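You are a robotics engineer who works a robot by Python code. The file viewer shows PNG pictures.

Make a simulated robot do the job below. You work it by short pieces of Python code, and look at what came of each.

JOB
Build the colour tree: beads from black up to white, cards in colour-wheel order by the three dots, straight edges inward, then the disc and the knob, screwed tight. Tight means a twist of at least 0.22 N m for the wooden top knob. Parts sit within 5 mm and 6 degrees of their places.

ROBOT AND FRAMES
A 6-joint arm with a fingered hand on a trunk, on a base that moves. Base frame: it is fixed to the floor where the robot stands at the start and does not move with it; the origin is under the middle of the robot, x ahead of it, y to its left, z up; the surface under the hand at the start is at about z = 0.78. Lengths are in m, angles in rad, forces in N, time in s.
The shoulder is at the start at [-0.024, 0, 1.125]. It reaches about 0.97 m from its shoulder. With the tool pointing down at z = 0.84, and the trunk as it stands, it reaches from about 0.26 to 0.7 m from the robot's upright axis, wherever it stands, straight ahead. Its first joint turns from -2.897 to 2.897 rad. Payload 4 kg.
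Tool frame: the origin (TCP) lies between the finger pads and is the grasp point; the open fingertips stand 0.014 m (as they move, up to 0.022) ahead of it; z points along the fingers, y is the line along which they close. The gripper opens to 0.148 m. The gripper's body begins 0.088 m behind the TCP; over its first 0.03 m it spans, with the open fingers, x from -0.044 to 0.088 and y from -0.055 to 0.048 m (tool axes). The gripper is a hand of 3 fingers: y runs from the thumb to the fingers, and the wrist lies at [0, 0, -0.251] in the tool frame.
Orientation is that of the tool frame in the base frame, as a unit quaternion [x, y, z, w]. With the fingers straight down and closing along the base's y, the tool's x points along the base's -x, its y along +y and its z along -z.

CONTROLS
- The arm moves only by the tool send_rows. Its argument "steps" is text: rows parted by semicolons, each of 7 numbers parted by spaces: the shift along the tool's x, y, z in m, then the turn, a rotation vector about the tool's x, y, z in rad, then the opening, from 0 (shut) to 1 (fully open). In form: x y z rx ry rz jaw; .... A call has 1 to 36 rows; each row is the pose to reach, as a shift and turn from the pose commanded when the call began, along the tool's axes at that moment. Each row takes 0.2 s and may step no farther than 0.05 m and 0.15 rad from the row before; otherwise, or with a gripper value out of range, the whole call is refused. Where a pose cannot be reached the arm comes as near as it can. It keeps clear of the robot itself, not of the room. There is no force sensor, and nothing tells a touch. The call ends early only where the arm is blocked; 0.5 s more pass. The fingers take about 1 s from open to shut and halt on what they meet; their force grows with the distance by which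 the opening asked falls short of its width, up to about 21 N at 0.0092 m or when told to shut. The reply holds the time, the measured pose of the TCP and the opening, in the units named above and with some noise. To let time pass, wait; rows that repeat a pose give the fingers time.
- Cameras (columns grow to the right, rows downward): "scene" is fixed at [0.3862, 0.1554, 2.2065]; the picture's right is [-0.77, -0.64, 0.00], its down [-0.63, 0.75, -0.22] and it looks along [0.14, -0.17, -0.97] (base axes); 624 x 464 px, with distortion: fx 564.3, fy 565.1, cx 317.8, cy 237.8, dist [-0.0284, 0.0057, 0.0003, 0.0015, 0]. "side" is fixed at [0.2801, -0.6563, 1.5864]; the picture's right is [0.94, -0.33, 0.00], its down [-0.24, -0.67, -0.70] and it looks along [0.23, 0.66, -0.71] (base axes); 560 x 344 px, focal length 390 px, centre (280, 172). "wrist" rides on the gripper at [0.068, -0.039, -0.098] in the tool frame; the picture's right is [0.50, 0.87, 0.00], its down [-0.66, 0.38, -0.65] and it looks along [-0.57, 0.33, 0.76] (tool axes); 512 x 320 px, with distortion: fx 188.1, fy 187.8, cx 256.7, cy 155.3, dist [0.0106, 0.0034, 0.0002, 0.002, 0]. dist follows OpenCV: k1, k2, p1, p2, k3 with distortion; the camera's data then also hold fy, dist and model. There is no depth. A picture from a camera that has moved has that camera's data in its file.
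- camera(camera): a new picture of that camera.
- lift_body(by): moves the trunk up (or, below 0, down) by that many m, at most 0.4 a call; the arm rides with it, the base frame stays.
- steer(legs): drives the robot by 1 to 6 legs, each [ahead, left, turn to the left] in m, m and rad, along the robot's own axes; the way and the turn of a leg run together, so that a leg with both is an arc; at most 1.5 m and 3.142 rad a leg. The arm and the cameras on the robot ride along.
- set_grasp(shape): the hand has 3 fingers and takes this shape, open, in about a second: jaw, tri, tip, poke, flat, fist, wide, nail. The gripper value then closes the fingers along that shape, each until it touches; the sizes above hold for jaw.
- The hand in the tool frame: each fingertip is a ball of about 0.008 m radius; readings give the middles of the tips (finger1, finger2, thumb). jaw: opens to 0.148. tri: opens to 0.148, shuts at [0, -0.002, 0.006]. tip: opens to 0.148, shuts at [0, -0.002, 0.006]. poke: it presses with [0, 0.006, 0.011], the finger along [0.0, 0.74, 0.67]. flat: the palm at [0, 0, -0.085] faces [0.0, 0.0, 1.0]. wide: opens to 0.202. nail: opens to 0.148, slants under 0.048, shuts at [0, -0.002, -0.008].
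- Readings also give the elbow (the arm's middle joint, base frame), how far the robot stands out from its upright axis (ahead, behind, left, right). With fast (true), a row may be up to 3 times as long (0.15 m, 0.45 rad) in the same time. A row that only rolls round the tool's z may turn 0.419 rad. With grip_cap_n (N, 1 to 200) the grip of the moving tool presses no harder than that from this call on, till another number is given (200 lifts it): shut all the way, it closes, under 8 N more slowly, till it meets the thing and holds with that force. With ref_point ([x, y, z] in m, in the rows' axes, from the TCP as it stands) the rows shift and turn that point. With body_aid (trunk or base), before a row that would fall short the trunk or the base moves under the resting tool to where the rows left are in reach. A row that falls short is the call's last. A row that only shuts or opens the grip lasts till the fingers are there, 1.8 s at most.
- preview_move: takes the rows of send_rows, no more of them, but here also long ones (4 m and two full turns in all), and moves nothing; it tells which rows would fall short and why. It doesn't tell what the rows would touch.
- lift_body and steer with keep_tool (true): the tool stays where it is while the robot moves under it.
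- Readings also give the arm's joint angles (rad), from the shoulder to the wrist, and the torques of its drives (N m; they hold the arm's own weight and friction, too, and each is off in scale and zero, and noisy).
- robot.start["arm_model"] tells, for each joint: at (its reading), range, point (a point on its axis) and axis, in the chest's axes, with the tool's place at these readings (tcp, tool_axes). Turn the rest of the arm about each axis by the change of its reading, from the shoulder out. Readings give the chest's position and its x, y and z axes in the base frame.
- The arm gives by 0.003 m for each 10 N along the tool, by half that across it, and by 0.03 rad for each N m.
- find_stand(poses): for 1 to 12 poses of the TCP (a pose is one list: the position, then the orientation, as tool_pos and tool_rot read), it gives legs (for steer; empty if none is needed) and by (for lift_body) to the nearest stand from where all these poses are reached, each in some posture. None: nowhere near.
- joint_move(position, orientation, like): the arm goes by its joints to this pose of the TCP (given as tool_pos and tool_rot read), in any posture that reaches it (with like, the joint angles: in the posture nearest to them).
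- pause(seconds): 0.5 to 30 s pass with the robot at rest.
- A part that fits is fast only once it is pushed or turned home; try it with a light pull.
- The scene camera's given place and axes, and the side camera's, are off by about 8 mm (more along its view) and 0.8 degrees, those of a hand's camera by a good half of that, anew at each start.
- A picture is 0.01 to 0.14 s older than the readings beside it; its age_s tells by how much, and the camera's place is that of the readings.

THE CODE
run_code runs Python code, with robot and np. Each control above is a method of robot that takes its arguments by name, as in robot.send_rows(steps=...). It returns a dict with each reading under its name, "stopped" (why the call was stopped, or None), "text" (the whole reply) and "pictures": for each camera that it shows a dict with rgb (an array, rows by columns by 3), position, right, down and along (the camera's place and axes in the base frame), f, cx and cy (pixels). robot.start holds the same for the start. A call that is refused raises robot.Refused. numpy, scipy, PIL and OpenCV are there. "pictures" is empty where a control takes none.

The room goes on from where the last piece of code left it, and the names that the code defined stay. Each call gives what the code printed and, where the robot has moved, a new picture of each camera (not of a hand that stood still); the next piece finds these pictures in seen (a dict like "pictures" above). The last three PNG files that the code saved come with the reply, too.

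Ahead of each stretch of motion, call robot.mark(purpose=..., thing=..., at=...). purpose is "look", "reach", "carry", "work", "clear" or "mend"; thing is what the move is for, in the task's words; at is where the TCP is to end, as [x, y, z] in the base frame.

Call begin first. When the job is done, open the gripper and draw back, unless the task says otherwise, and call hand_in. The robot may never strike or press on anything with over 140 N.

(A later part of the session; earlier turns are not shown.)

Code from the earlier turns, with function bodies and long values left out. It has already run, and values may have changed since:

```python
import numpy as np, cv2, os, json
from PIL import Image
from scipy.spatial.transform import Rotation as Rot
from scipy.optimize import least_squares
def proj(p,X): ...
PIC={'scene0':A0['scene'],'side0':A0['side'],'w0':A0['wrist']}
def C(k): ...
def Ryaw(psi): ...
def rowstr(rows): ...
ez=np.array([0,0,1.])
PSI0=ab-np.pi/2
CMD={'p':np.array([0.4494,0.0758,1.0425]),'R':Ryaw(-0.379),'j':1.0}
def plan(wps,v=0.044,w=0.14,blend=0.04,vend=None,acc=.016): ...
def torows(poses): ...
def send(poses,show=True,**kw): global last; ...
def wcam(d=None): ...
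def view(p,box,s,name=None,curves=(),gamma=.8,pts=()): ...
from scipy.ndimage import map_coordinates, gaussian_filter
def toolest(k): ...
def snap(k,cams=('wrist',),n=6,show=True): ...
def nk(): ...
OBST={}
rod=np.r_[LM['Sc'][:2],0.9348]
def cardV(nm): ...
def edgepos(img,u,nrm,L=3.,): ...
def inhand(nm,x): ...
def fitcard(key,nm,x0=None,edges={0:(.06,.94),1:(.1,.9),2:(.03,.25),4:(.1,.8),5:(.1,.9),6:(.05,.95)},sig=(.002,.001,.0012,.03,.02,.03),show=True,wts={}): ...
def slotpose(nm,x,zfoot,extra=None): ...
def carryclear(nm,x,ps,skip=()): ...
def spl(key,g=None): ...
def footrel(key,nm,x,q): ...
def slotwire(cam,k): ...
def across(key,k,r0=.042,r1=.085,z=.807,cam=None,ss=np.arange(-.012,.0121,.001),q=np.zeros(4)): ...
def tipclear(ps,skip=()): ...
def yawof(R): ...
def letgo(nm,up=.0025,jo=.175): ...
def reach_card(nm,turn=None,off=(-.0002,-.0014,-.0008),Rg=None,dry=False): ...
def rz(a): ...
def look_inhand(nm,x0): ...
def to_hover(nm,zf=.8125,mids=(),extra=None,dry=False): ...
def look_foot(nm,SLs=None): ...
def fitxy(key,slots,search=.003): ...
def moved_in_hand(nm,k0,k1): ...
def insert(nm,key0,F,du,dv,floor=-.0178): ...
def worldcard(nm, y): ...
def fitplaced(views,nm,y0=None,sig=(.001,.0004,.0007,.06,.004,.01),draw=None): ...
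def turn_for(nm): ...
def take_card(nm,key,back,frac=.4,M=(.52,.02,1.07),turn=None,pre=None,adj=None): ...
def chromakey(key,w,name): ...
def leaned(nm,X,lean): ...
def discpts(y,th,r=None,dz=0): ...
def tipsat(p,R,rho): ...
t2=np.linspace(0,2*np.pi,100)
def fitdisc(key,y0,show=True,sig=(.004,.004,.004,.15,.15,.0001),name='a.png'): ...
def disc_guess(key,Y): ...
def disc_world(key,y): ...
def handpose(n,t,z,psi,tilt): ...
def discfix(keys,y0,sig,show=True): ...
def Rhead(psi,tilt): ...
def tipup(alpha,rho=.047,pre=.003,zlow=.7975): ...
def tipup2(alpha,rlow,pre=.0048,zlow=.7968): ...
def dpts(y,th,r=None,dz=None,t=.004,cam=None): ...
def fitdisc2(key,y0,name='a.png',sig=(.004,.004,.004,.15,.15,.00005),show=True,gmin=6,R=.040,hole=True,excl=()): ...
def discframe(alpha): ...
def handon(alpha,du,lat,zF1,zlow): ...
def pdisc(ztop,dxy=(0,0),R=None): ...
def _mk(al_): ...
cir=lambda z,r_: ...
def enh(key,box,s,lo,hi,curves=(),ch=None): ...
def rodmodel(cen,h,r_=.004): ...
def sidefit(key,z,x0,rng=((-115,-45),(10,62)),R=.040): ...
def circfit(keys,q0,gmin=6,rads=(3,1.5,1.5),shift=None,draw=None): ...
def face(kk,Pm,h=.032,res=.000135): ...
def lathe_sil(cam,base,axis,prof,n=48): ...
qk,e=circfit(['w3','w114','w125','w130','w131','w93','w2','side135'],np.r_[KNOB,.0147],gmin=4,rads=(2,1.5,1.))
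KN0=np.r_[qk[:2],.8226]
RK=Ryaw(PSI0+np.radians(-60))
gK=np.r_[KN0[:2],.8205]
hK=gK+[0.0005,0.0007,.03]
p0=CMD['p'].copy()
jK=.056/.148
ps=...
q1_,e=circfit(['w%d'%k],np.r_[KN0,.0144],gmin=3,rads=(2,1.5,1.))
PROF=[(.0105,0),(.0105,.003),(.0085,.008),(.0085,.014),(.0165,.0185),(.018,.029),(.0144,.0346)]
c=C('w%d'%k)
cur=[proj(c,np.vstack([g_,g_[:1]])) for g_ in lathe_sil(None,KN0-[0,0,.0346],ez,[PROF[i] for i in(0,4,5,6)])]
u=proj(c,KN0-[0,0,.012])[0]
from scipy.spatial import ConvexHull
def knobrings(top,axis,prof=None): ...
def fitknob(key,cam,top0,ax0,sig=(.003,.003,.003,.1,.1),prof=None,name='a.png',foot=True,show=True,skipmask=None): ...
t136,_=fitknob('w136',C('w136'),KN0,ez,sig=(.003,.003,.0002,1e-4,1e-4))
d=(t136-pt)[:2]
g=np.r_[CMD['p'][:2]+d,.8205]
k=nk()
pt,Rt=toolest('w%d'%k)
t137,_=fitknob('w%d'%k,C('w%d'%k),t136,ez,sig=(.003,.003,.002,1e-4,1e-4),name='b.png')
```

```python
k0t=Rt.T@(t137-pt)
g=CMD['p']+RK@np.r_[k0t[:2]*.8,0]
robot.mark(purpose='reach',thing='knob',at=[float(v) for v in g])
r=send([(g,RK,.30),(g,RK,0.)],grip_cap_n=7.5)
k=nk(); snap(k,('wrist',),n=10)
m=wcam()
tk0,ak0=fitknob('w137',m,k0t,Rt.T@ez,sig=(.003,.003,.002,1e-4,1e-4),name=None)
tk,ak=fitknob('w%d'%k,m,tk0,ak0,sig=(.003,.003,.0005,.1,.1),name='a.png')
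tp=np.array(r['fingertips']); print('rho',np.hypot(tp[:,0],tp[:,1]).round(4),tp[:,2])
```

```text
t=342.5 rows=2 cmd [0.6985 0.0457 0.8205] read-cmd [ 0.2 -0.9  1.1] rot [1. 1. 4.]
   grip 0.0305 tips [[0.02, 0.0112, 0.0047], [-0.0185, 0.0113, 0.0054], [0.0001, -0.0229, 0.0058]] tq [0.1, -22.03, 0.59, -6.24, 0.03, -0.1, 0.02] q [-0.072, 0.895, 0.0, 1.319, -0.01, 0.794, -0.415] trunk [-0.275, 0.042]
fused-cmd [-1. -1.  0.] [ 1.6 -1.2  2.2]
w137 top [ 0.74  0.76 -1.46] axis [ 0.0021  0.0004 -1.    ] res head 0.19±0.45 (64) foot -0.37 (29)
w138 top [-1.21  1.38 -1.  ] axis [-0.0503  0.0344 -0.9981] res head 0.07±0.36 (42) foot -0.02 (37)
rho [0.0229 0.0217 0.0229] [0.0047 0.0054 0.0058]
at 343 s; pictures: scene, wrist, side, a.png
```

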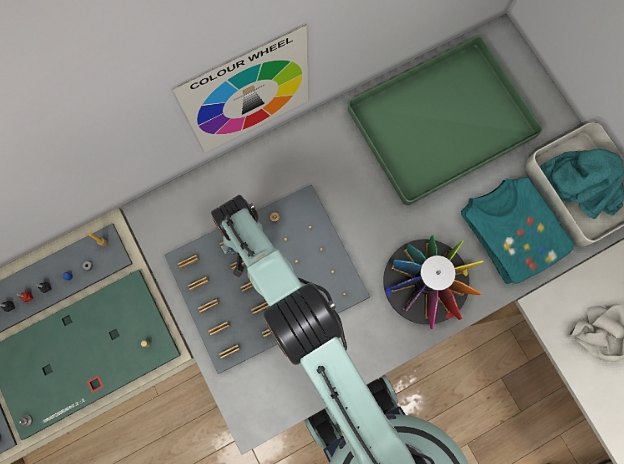

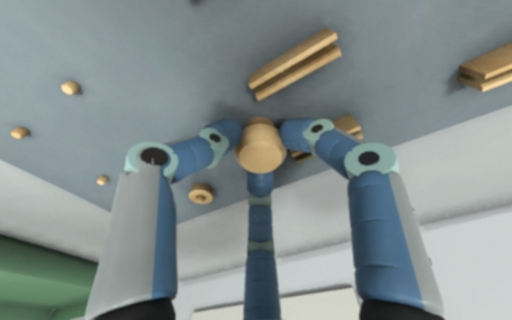

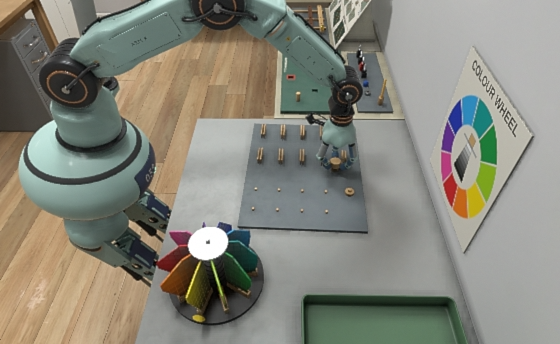

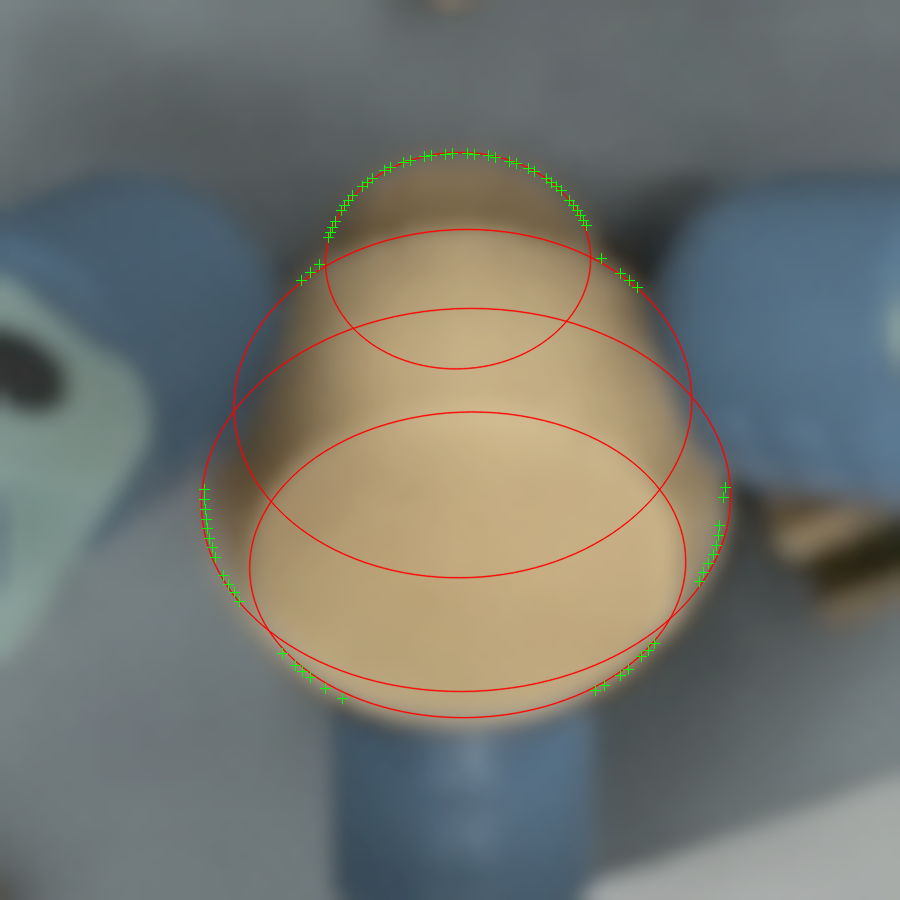

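```python
def knobedges(key,cam,top,ax,prof):
    f=PIC[key]['f32']; g=knobrings(top,ax,prof); Hd,Ft=proj(cam,np.vstack(g[4:])),proj(cam,np.vstack(g[:2]))
    hv=ConvexHull(Hd); fv=ConvexHull(Ft); s=np.linspace(-3,3,61); S=[]
    for part,(Pq,hl) in enumerate(((Hd,hv),(Ft,fv))):
        V=Pq[hl.vertices]; V=np.vstack([V,V[:1]]); cum=np.r_[0,np.cumsum(np.linalg.norm(np.diff(V,axis=0),axis=1))]
        at=lambda t:np.array([np.interp(t%cum[-1],cum,V[:,0]),np.interp(t%cum[-1],cum,V[:,1])])
        for t in np.arange(0,cum[-1],1.3):
            u=at(t); tg=at(t+.7)-at(t-.7); tg/=np.linalg.norm(tg); n_=np.array([tg[1],-tg[0]]); n_*=np.sign(n_@(u-V.mean(0)))
            if part==1 and (hv.equations[:,:2]@u+hv.equations[:,2]).max()<2.2: continue
            if part==0 and (fv.equations[:,:2]@(u+1.5*n_)+fv.equations[:,2]).max()<1.5: continue
            co=[u[1]+s*n_[1],u[0]+s*n_[0]]; col=np.array([map_coordinates(f[...,i],co,order=3) for i in range(3)]).T; d=col[:,0]-col[:,2]
            hi=d[:8].mean(); lo=d[-6:].mean()
            if hi-lo<18 or lo>8: continue
            i=np.argmax(d[5:]<(hi+lo)/2)+5
            if 5<i<57: S.append((part,n_,u+(s[i-1]+.1*(d[i-1]-(hi+lo)/2)/(d[i-1]-d[i]))*n_,lo))
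    return [np.array([a[i] for a in S]) for i in range(4)]
def knobres(cam,top,ax,prof,E):
    Pp,N,U,_=E; g=knobrings(top,ax,prof); Hd,Ft=proj(cam,np.vstack(g[4:])),proj(cam,np.vstack(g[:2]))
    return np.where(Pp==0,(Hd@N.T).max(0),(Ft@N.T).max(0))-(U*N).sum(1)
def sel(E,ok): return [a[ok] for a in E]
kk_=['w136','w137','w3','w114','w125','w130','w131','w124','w129']
mk=lambda z:[(z[0],0),(z[0],.002),(.0085,.008),(.0085,.014),(z[1],z[2]),(z[3],z[4]),(z[5],z[6])]
z=np.r_[.0105,.0165,.0185,.018,.029,.0144,.0346,.6968,.0452,.7875,np.zeros(3*len(kk_))]; z0=z.copy()
sg=np.r_[[.002]*7,.002,.002,.0007,[.0006]*(3*len(kk_))]
for it in range(3):
    Es=[]
    for i,kk in enumerate(kk_):
        top=z[7:10]+z[10+3*i:13+3*i]+[0,0,z[6]]; E=knobedges(kk,C(kk),top,ez,mk(z)); Es.append(sel(E,E[3]>-19))
    cams=[C(kk) for kk in kk_]
    R_=lambda z:np.concatenate([knobres(cams[i],z[7:10]+z[10+3*i:13+3*i]+[0,0,z[6]],ez,mk(z),Es[i]) for i in range(len(kk_))])
    z=least_squares(lambda z:np.r_[R_(z)/.4,(z-z0)/sg],z,loss='soft_l1',x_scale=sg).x
print((z[:10]*1e3).round(2),R_(z).std(),(z[10:]*1e3).round(1).reshape(-1,3)); PROF=mk(z); HK=z[6]
def fitknob2(key,cam,top0,ax0,sig=(.003,.003,.003,.1,.1),name='a.png',lo=-19,show=True):
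    e1=np.cross(ax0,[1.,0,0]); e1/=np.linalg.norm(e1); e2=np.cross(ax0,e1); sig=np.array(sig); q=np.zeros(5)
    def pose(q): a=ax0+q[3]*e1+q[4]*e2; return top0+q[:3],a/np.linalg.norm(a)
    for it in range(4):
        E=knobedges(key,cam,*pose(q),PROF); E=sel(E,E[3]>lo)
        q=least_squares(lambda q:np.r_[knobres(cam,*pose(q),PROF,E)/.4,q/sig],q,loss='soft_l1',x_scale=sig).x
    top,ax=pose(q); rr_=knobres(cam,top,ax,PROF,E)
    if show: print(key,'top',(top*1e3).round(2),'foot',((top-HK*ax)*1e3).round(2),'axis',ax.round(4),'res %.2f±%.2f n %d+%d'%(rr_.mean(),rr_.std(),(E[0]==0).sum(),(E[0]==1).sum()))
    if name:
        g=knobrings(top,ax,PROF); u=proj(cam,top-.012*ax)[0]
        view(PIC[key],(u[0]-45,u[1]-45,u[0]+45,u[1]+45),10,name,[proj(cam,np.vstack([g[i],g[i][:1]])) for i in(0,4,5,6)],.8,E[2])
    return top,ax
pt,Rt=toolest('w137'); tk0=Rt.T@(z[7:10]+z[13:16]+[0,0,HK]-pt); print(tk0*1e3)
fitknob2('w137',m,tk0,Rt.T@ez,sig=(.003,.003,.0003,.1,.1),name='b.png')
tk,ak=fitknob2('w138',m,tk0,Rt.T@ez,sig=(.003,.003,.0003,.1,.1))
```

```text
[ 10.83  16.62  19.4   17.3   29.2   14.17  34.7  696.44  45.26 788.22] 0.23691194913235777 [[ 0.   0.  -0. ]
 [ 0.5  0.1 -0.4]
 [-0.9 -0.9  0.3]
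 [ 0.7 -0.3 -0. ]
 [-0.5 -0.1  0.2]
 [-0.5  0.5 -0.5]
 [ 0.7  0.6  0.4]
 [-0.5 -0.1  0.2]
 [ 0.3 -0.   0.2]]
[ 0.7785  0.5695 -2.2697]
w137 top [ 0.7   0.68 -2.23] foot [ 0.72  0.46 32.48] axis [-0.0006  0.0064 -1.    ] res 0.00±0.12 n 92+24
w138 top [ 0.14  0.38 -2.63] foot [ 0.38  0.28 32.07] axis [-0.007   0.0031 -1.    ] res -0.02±0.12 n 50+24
at 343 s; pictures: b.png, a.png
```

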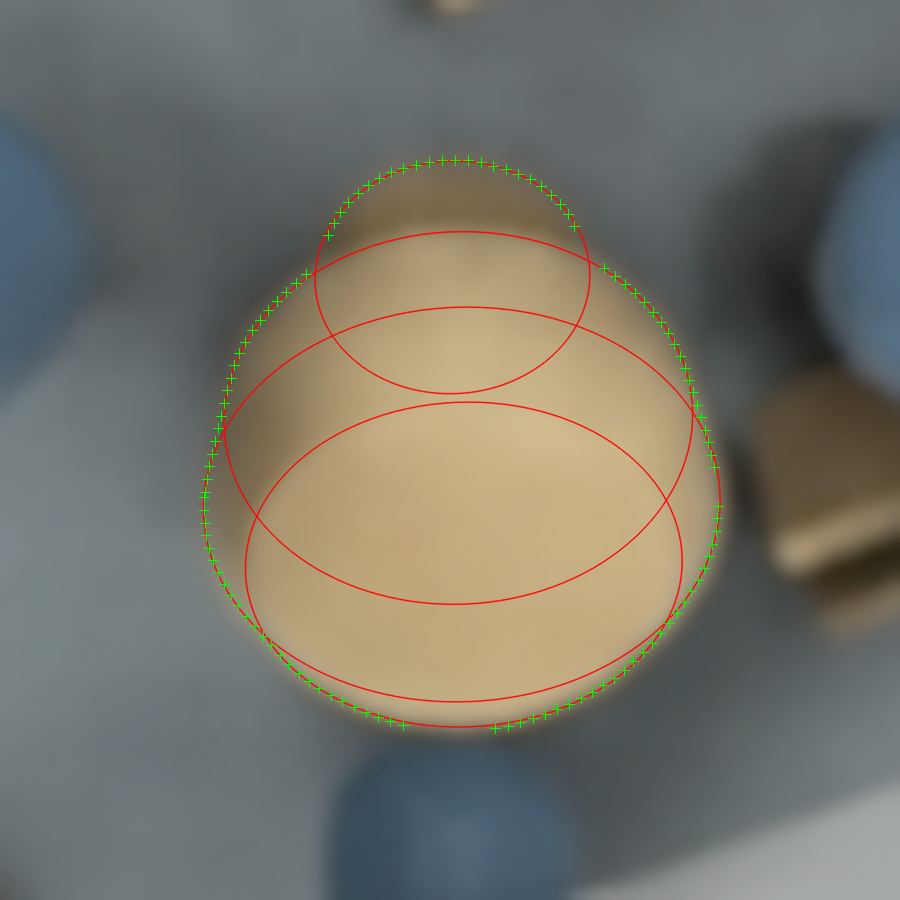

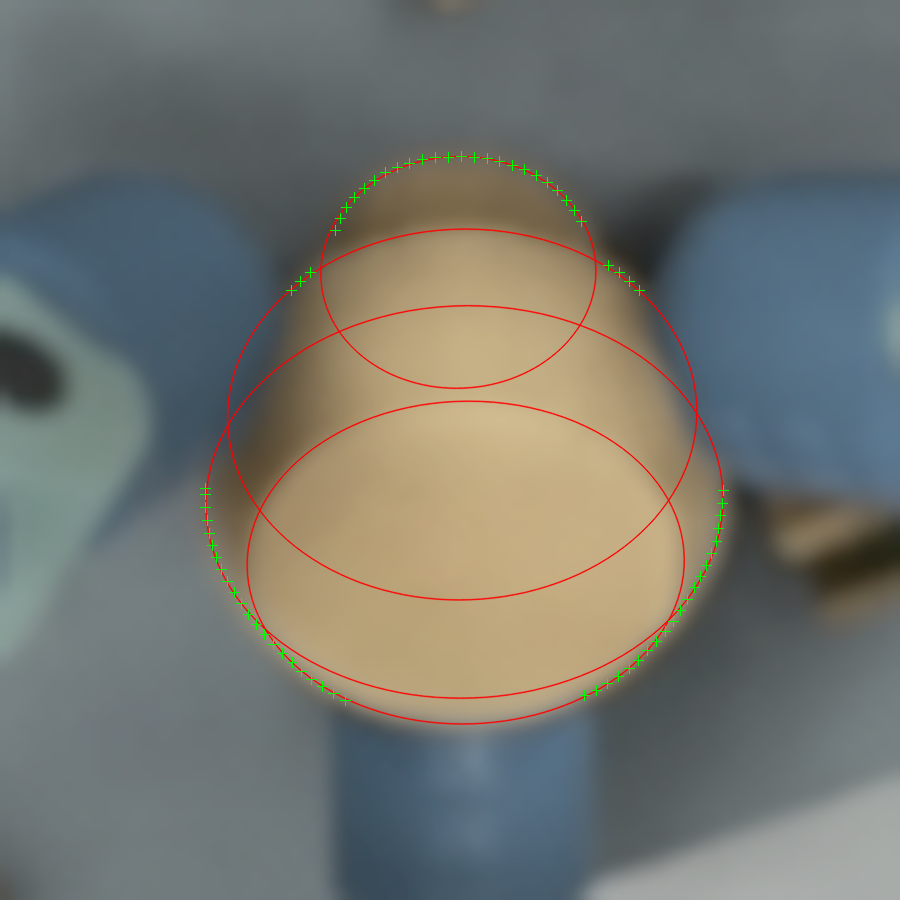

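```python
RODT=np.r_[rod[:2]+[-.0004,.0003],.9368]
RS=Ryaw(PSI0+np.radians(24)); foot=tk-HK*ak
pH=RODT+[0.0008,0.0005,.012]-RS@foot
p0=CMD['p'].copy()
ps=plan([(p0+[0,0,.05],None,None,.025),(np.r_[pH[:2]+[.13,.072],1.005],Ryaw(PSI0+np.radians(2)),None),(pH+[0,0,.026],RS,None),(pH,RS,None,.012)],blend=[.03,.06,.02])
print(len(ps),tipclear(ps,skip=('disc','knob')))
for p,R,j in ps: print(p.round(4),round(j,2))
pv=robot.preview_move(steps=rowstr(torows(ps))); print(pv['text'])
assert 'every row is in reach' in pv['text']
robot.mark(purpose='carry',thing='knob',at=[float(v) for v in pH])
r=send(ps,grip_cap_n=200)
k=nk(); snap(k,('wrist','side'),n=12)
tk,ak=fitknob2('w%d'%k,m,tk,ak,sig=(.003,.003,.0005,.1,.1))
view(PIC['w%d'%k],(170,40,350,200),6,'b.png',[],.8)
view(PIC['side%d'%k],(170,195,250,275),12,'c.png',[],.8)
```

```text
17 [(24.9, 'rack_teal', 0), (28.6, 'rack_blue', 0), (30.6, 'stack', 16), (34.6, 'board', 0)]
[0.6985 0.0457 0.8375] 0.0
[0.6954 0.044  0.8596] 0.0
[0.6824 0.0369 0.8774] 0.0
[0.6509 0.0196 0.8941] 0.0
[0.6165 0.0007 0.9111] 0.0
[ 0.5822 -0.0181  0.9281] 0.0
[ 0.5479 -0.037   0.945 ] 0.0
[ 0.5135 -0.0558  0.962 ] 0.0
[ 0.4792 -0.0746  0.979 ] 0.0
[ 0.4444 -0.0937  0.9938] 0.0
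[ 0.4085 -0.1135  1.0027] 0.0
[ 0.3714 -0.1341  1.0058] 0.0
[ 0.3344 -0.1545  1.0063] 0.0
[ 0.3082 -0.1691  1.006 ] 0.0
[ 0.2997 -0.1738  0.9999] 0.0
[ 0.297  -0.1753  0.9913] 0.0
[ 0.2967 -0.1754  0.9809] 0.0
every row is in reach
fingertips at the last pose, as now bent (base frame): [[0.277, -0.166, 0.976], [0.315, -0.165, 0.976], [0.296, -0.199, 0.975]]
t=346.3 rows=17 cmd [ 0.2967 -0.1754  0.9809] read-cmd [ 0.2 -0.2  1. ] rot [-2. -0. -4.]
   grip 0.0303 tips [[0.02, 0.0112, 0.0047], [-0.0185, 0.0111, 0.005], [0.0003, -0.0216, 0.0046]] tq [1.13, -14.1, 0.59, -6.11, -0.08, -0.23, 0.05] q [0.792, 0.302, 0.0, 1.983, 0.134, 0.766, -2.84] trunk [-0.275, 0.042]
fused-cmd [-0.8 -0.7  0.4] [-1.8  0.4 -2.1]
w139 top [-1.59  1.56 -1.49] foot [-0.77  1.06 33.2 ] axis [-0.0234  0.0145 -0.9996] res 0.03±0.26 n 46+26
at 346 s; pictures: scene, wrist, side, a.png, b.png, c.png
```

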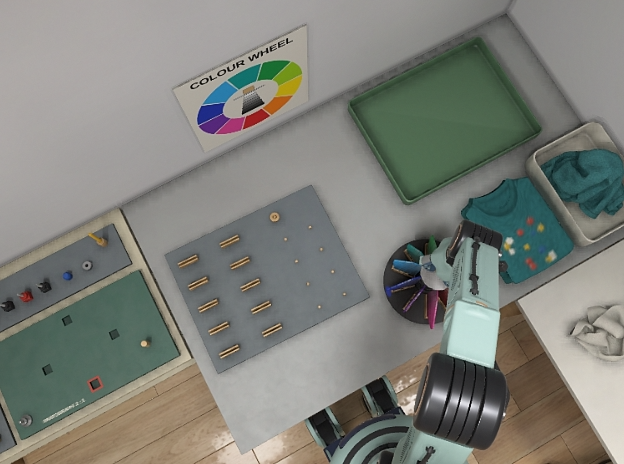

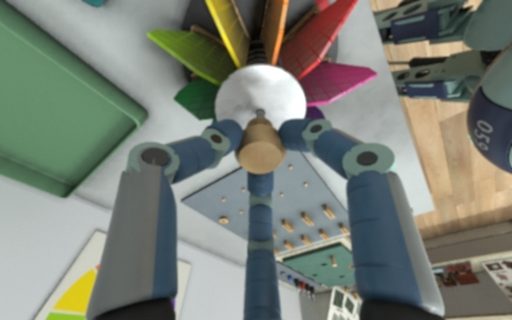

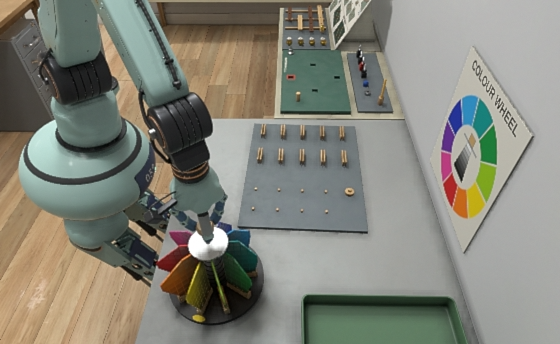

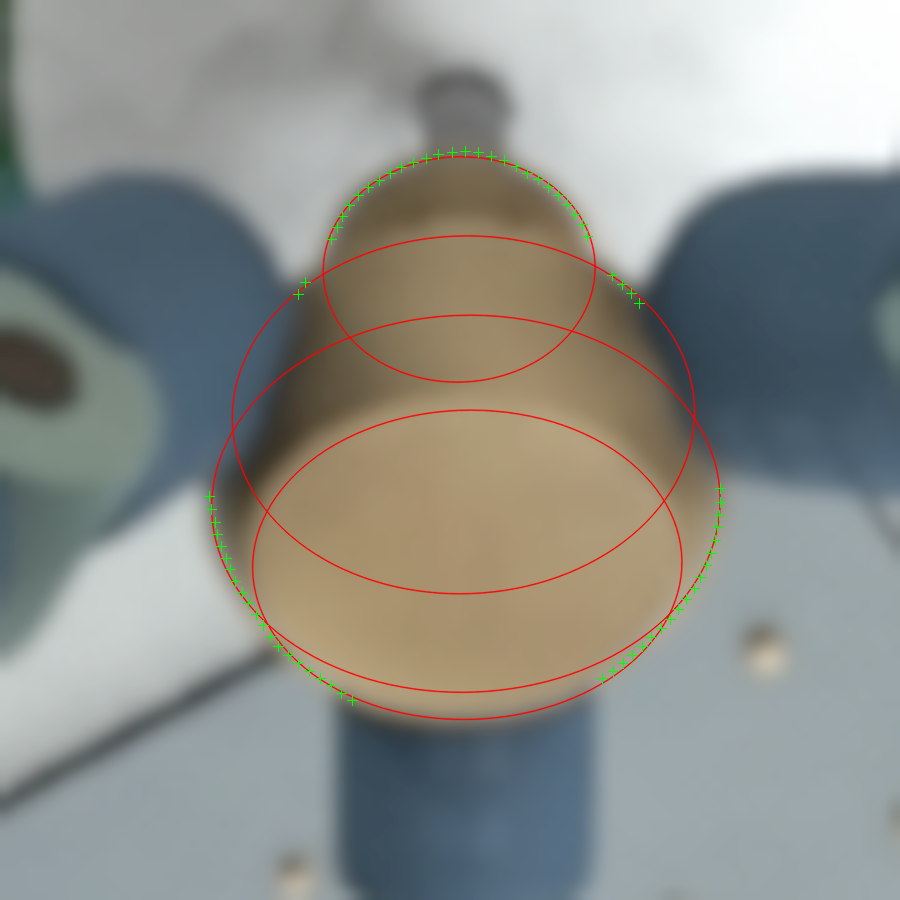

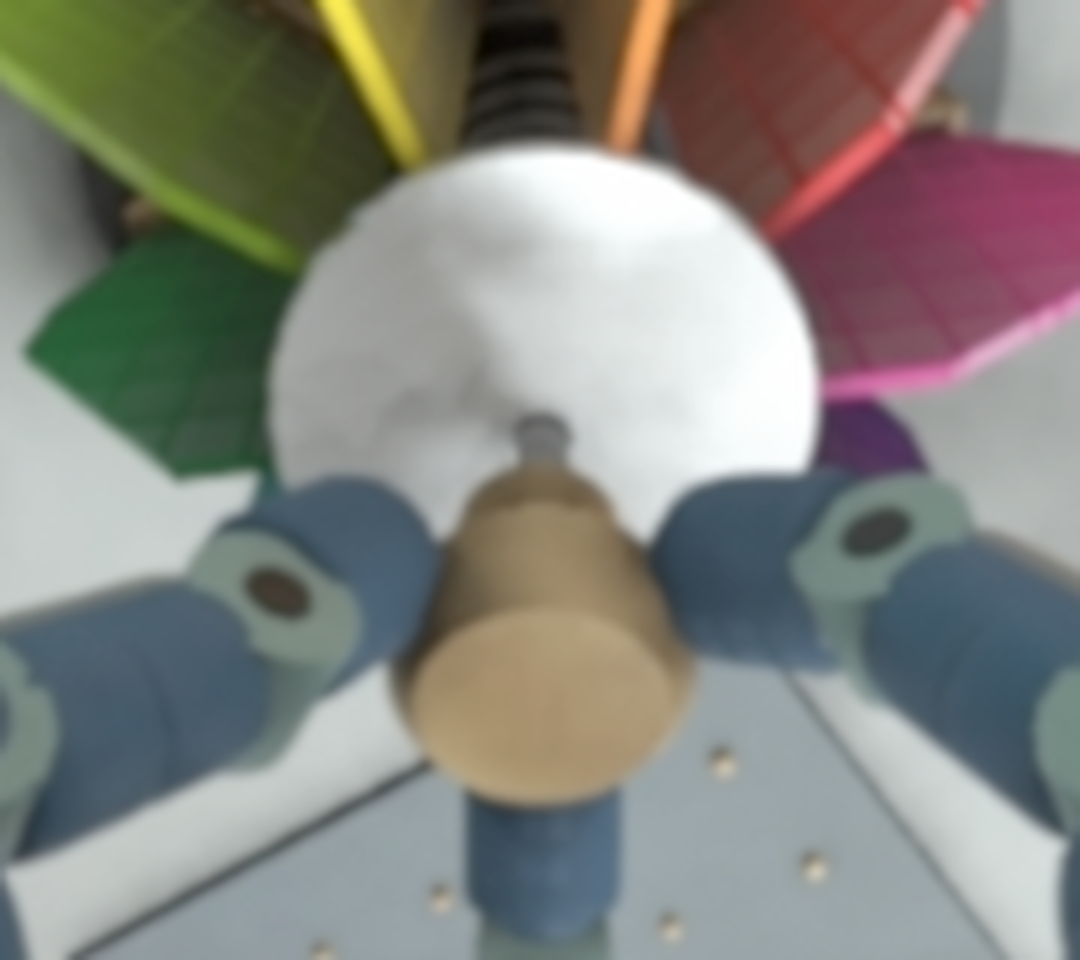

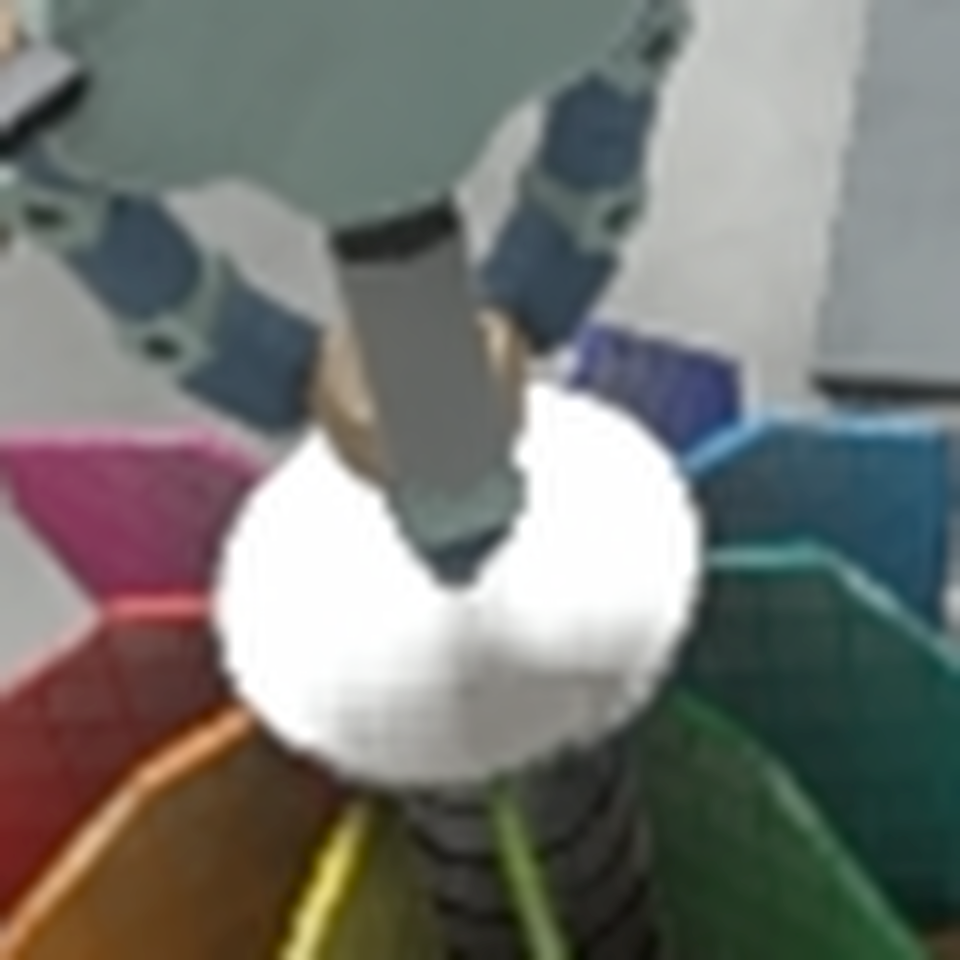

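```python
def discref(key,z=.9253,name='a.png',sigz=.0004,show=True):
    """disc centre in the tool frame from its rim, level disc assumed"""
    pt,Rt=toolest(key); m=wcam(); f=PIC[key]['f32']; c0=Rt.T@(np.r_[RODT[:2],z]-pt); E1,E2,E3=Rt.T@np.array([1.,0,0]),Rt.T@np.array([0,1.,0]),Rt.T@ez
    th=np.linspace(0,2*np.pi,144,endpoint=False); q=np.zeros(3); s=np.linspace(-3,3,61); mn=f.min(2)
    def P(q,th,dz): return c0+q[0]*E1+q[1]*E2+(q[2]-dz)[:,None]*E3+.04*(np.outer(np.cos(th),E1)+np.outer(np.sin(th),E2))
    cl=m['position']-c0; DZ=np.where(np.cos(th)*(cl@E1)+np.sin(th)*(cl@E2)>.04,.004,0.)
    for it in range(3):
        S=[]; cen=proj(m,c0)[0]
        for t_,d_,u,u2 in zip(th,DZ,proj(m,P(q,th,DZ)),proj(m,P(q,th+.01,DZ))):
            t=(u2-u)/np.linalg.norm(u2-u); nr=np.array([t[1],-t[0]]); nr*=np.sign(nr@(u-cen))
            col=np.array([map_coordinates(f[...,i],[u[1]+s*nr[1],u[0]+s*nr[0]],order=3) for i in range(3)]).T; v=col.min(1); hi,lo=v[:6].mean(),v[-6:].mean()
            if hi<105 or np.ptp(col[:6].mean(0))>15 or hi-lo<50: continue
            o=col[-6:].mean(0)
            if o[2]>o[1]>o[0] and o[2]-o[0]<45 and o[1]-o[0]>8 and u[1]>110: continue
            i=np.argmax(v<(hi+lo)/2); S.append((t_,d_,u+s[i]*nr-.05*nr,nr))
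        T_,D,U,N=[np.array([a[i] for a in S]) for i in range(4)]
        res=lambda q:((proj(m,P(q,T_,D))-U)*N).sum(1)
        q=least_squares(lambda q:np.r_[res(q)/.5,q[2]/sigz],q,loss='soft_l1',x_scale=.001).x
    cen=c0+q[0]*E1+q[1]*E2+q[2]*E3
    if show: print(key,'disc shift',(q*1e3).round(2),'in tool',(cen*1e3).round(2),'res %.2f±%.2f n %d'%(res(q).mean(),res(q).std(),len(S)))
    hole=cen+.0043*(np.outer(np.cos(t2),E1)+np.outer(np.sin(t2),E2))
    if name: view(PIC[key],(195,50,325,180),8,name,[proj(m,P(q,th,DZ)),proj(m,hole)],.9,U)
    return cen,E3
cD,upt=discref('w139'); discref('w139',name=None,sigz=.004)
a=enh('w138',(230,108,292,180),11,20,200); b=enh('w139',(230,108,292,180),11,20,200); Image.fromarray(np.hstack([a,b])).save('b.png')
pt,Rt=toolest('w139')
for ft in (np.array([.38,.28,32.07])*1e-3,tk-HK*ak): print('foot-disc centre (base axes)',(Rt@(ft-cD)*1e3).round(2),' foot-RODT',((pt+Rt@ft-RODT)*1e3).round(2))
```

```text
w139 disc shift [-0.12  0.66 -0.2 ] in tool [ 0.51  1.24 56.17] res 0.02±0.24 n 79
w139 disc shift [-0.1   0.68 -0.32] in tool [ 0.49  1.26 56.29] res 0.00±0.24 n 79
foot-disc centre (base axes) [ 0.15 -0.92 24.1 ]  foot-RODT [ 0.03 -0.26 12.4 ]
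foot-disc centre (base axes) [ 1.3  -0.13 22.97]  foot-RODT [ 1.18  0.52 11.27]
at 346 s; pictures: a.png, b.png
```

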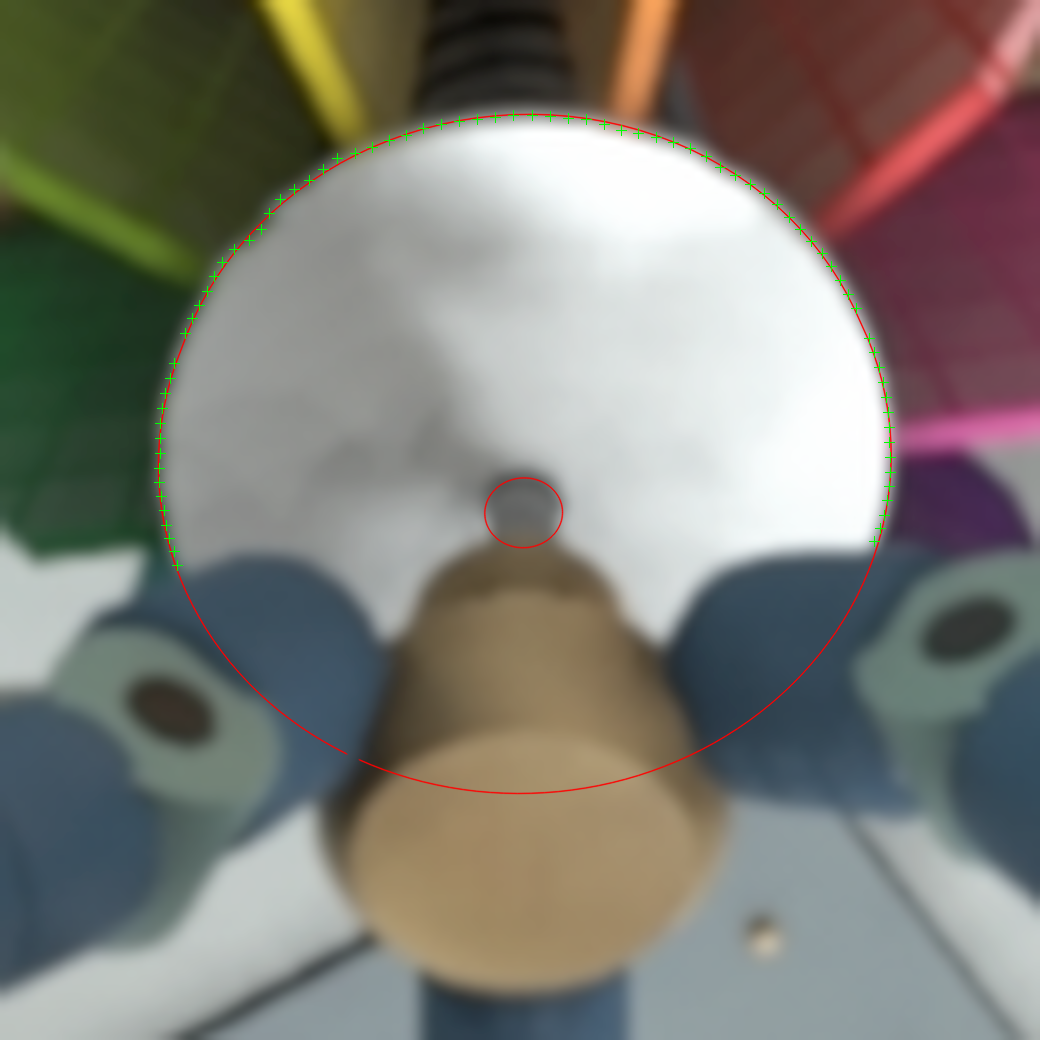

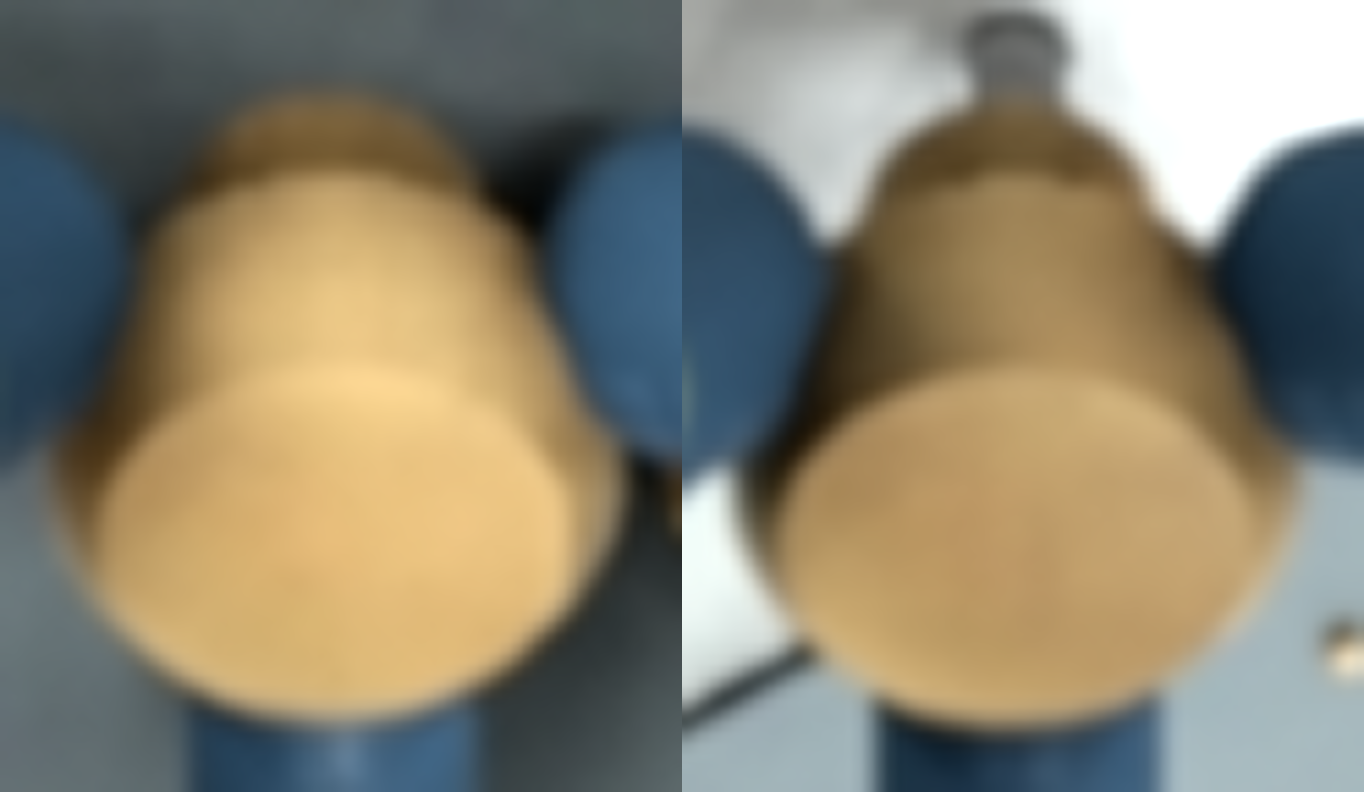

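```python
footT=np.array([.25,.4,32.2])*1e-3; topT=np.array([0,.5,-2.5])*1e-3
p=CMD['p']+[-.0004,.0007,0]
b=p+[0,0,-.0140]
robot.mark(purpose='carry',thing='knob',at=[float(v) for v in b])
r=send([(p+[0,0,dz],RS,0.) for dz in(-.005,-.0095,-.0122,-.014)])
k=nk(); snap(k,('wrist',),n=12)
def kstate(key,name='a.png'):
    cD,upt=discref(key,name=name,sigz=.002); pt,Rt=toolest(key)
    print('   foot-disc centre (base axes)',(Rt@(footT-cD)*1e3).round(2),' hand z %.4f cmd %.4f'%(pt[2],CMD['p'][2])); return cD
cD=kstate('w%d'%k)
a=enh('w139',(230,108,292,180),11,20,200); b=enh('w%d'%k,(230,108,292,180),11,20,200); Image.fromarray(np.hstack([a,b])).save('b.png')
```

```text
t=347.3 rows=4 cmd [ 0.2963 -0.1747  0.9669] read-cmd [ 0.4 -0.6  0.5] rot [-4. -0. -4.]
   grip 0.0304 tips [[0.02, 0.0112, 0.0047], [-0.0189, 0.0112, 0.0048], [0.0003, -0.0216, 0.0046]] tq [1.78, -13.47, 0.64, -4.86, 0.09, -0.09, -0.02] q [0.787, 0.323, 0.0, 2.0, 0.14, 0.728, -2.843] trunk [-0.275, 0.042]
fused-cmd [-0.4 -0.6  0. ] [-3.3  0.1 -2.4]
w140 disc shift [ 0.41  0.19 -0.72] in tool [-0.05 -0.03 42.31] res 0.01±0.27 n 72
   foot-disc centre (base axes) [-0.3   0.46 10.11]  hand z 0.9669 cmd 0.9669
at 347 s; pictures: scene, wrist, side, a.png, b.png
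```

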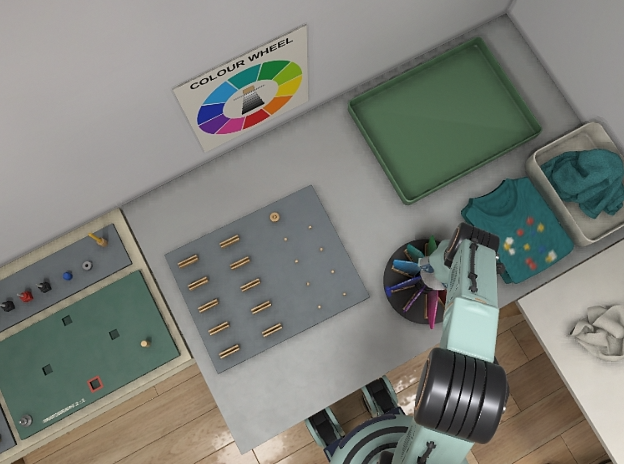

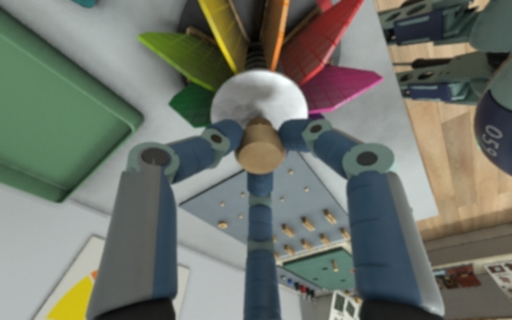

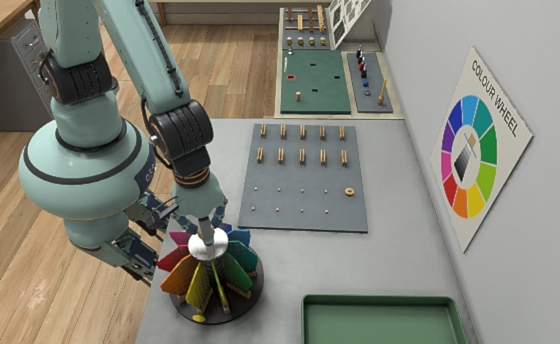

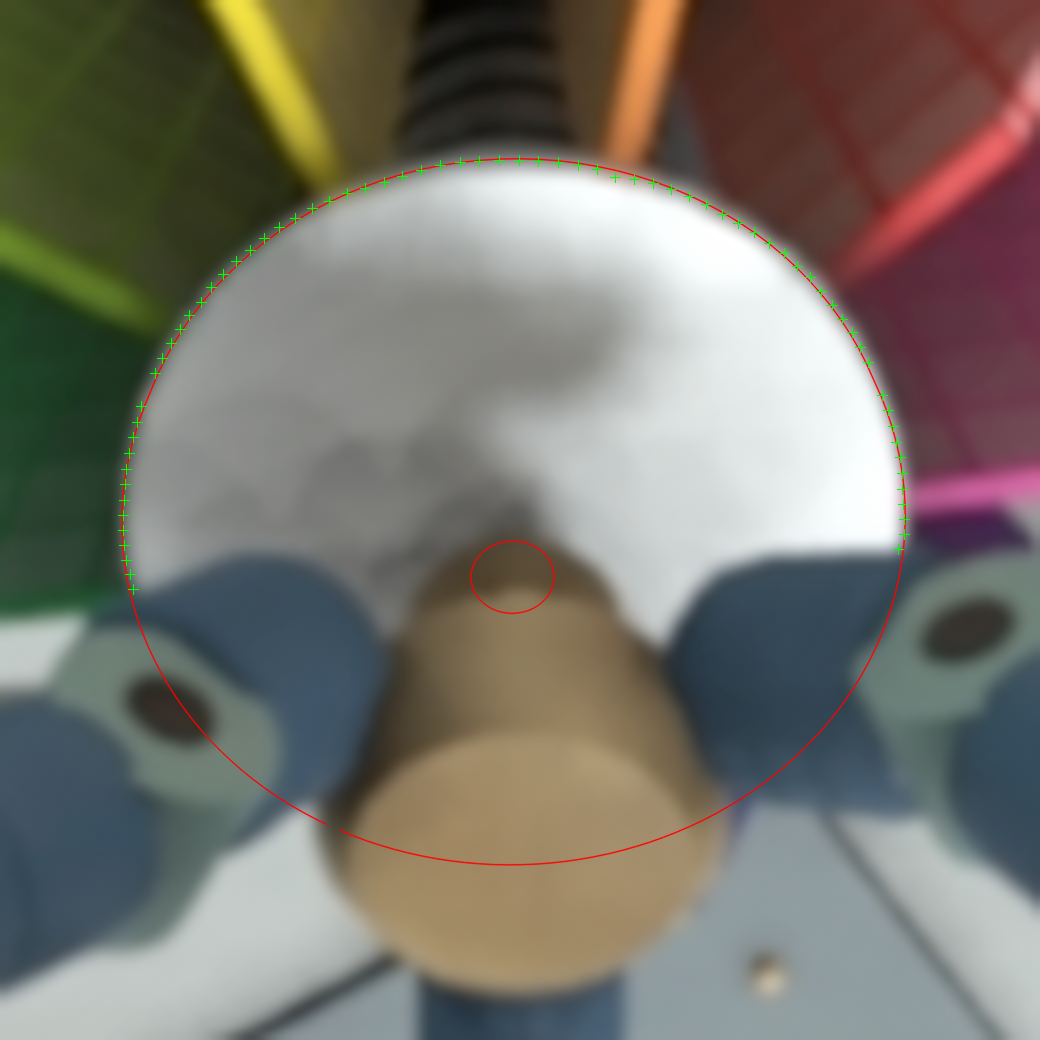

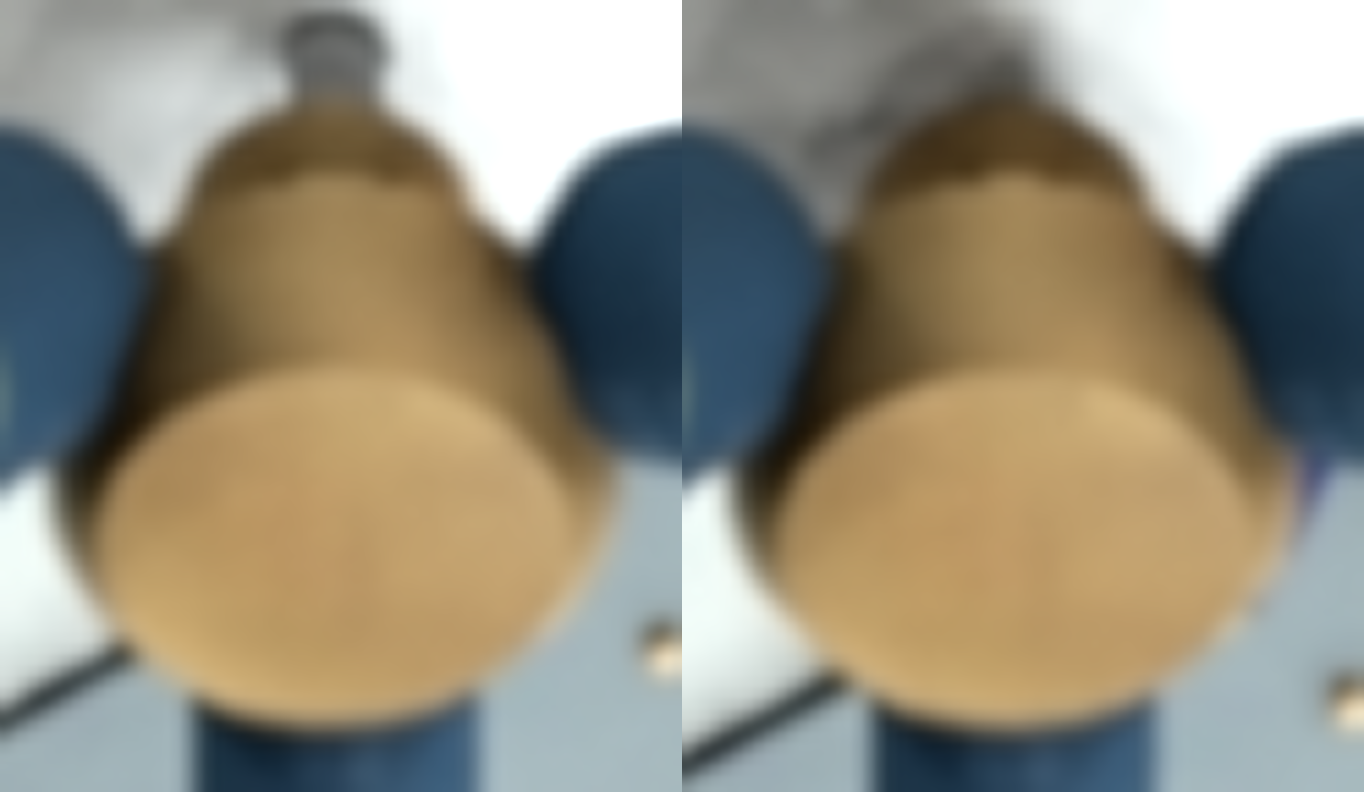

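```python
def rollrows(angs,dzs,j=None):
    p0,R0c=CMD['p'].copy(),CMD['R'].copy()
    return [(p0+[0,0,dz],R0c@Rot.from_rotvec([0,0,a]).as_matrix(),CMD['j'] if j is None else j) for a,dz in zip(angs,dzs)]
robot.mark(purpose='work',thing='knob',at=[float(v) for v in CMD['p']-[0,0,.0016]])
try:
    r=send(rollrows([.15,.45,.8,1.15,1.45,1.6],[-.0004,-.0008,-.0011,-.0013,-.0015,-.0016]))
except robot.Refused as e:
    print('refused',e)
else:
    k=nk(); snap(k,('wrist','side'),n=12); cD=kstate('w%d'%k)
    a=enh('w139',(230,108,292,180),11,20,200); b=enh('w%d'%k,(230,108,292,180),11,20,200); Image.fromarray(np.hstack([a,b])).save('b.png')
    view(PIC['side%d'%k],(170,195,250,275),12,'c.png',[],.8)
```

```text
t=348.9 rows=6 cmd [ 0.2963 -0.1747  0.9653] read-cmd [-1.2 -1.5  1.5] rot [-4. -1. -1.]
   grip 0.0304 tips [[0.02, 0.0112, 0.0047], [-0.0189, 0.0112, 0.0048], [0.0003, -0.0216, 0.0046]] tq [2.17, -13.51, 0.56, -5.47, 0.08, -0.19, 0.03] q [0.791, 0.326, 0.0, 2.002, 0.145, 0.723, -1.253] trunk [-0.275, 0.042]
fused-cmd [-1.  -0.7  0.6] [-1.9 -2.  -0.1]
w141 disc shift [ 0.45 -0.51  0.29] in tool [-0.69  0.61 40.25] res 0.01±0.27 n 68
   foot-disc centre (base axes) [-0.2   0.96  8.05]  hand z 0.9658 cmd 0.9653
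at 349 s; pictures: scene, wrist, side, a.png, b.png, c.png
```

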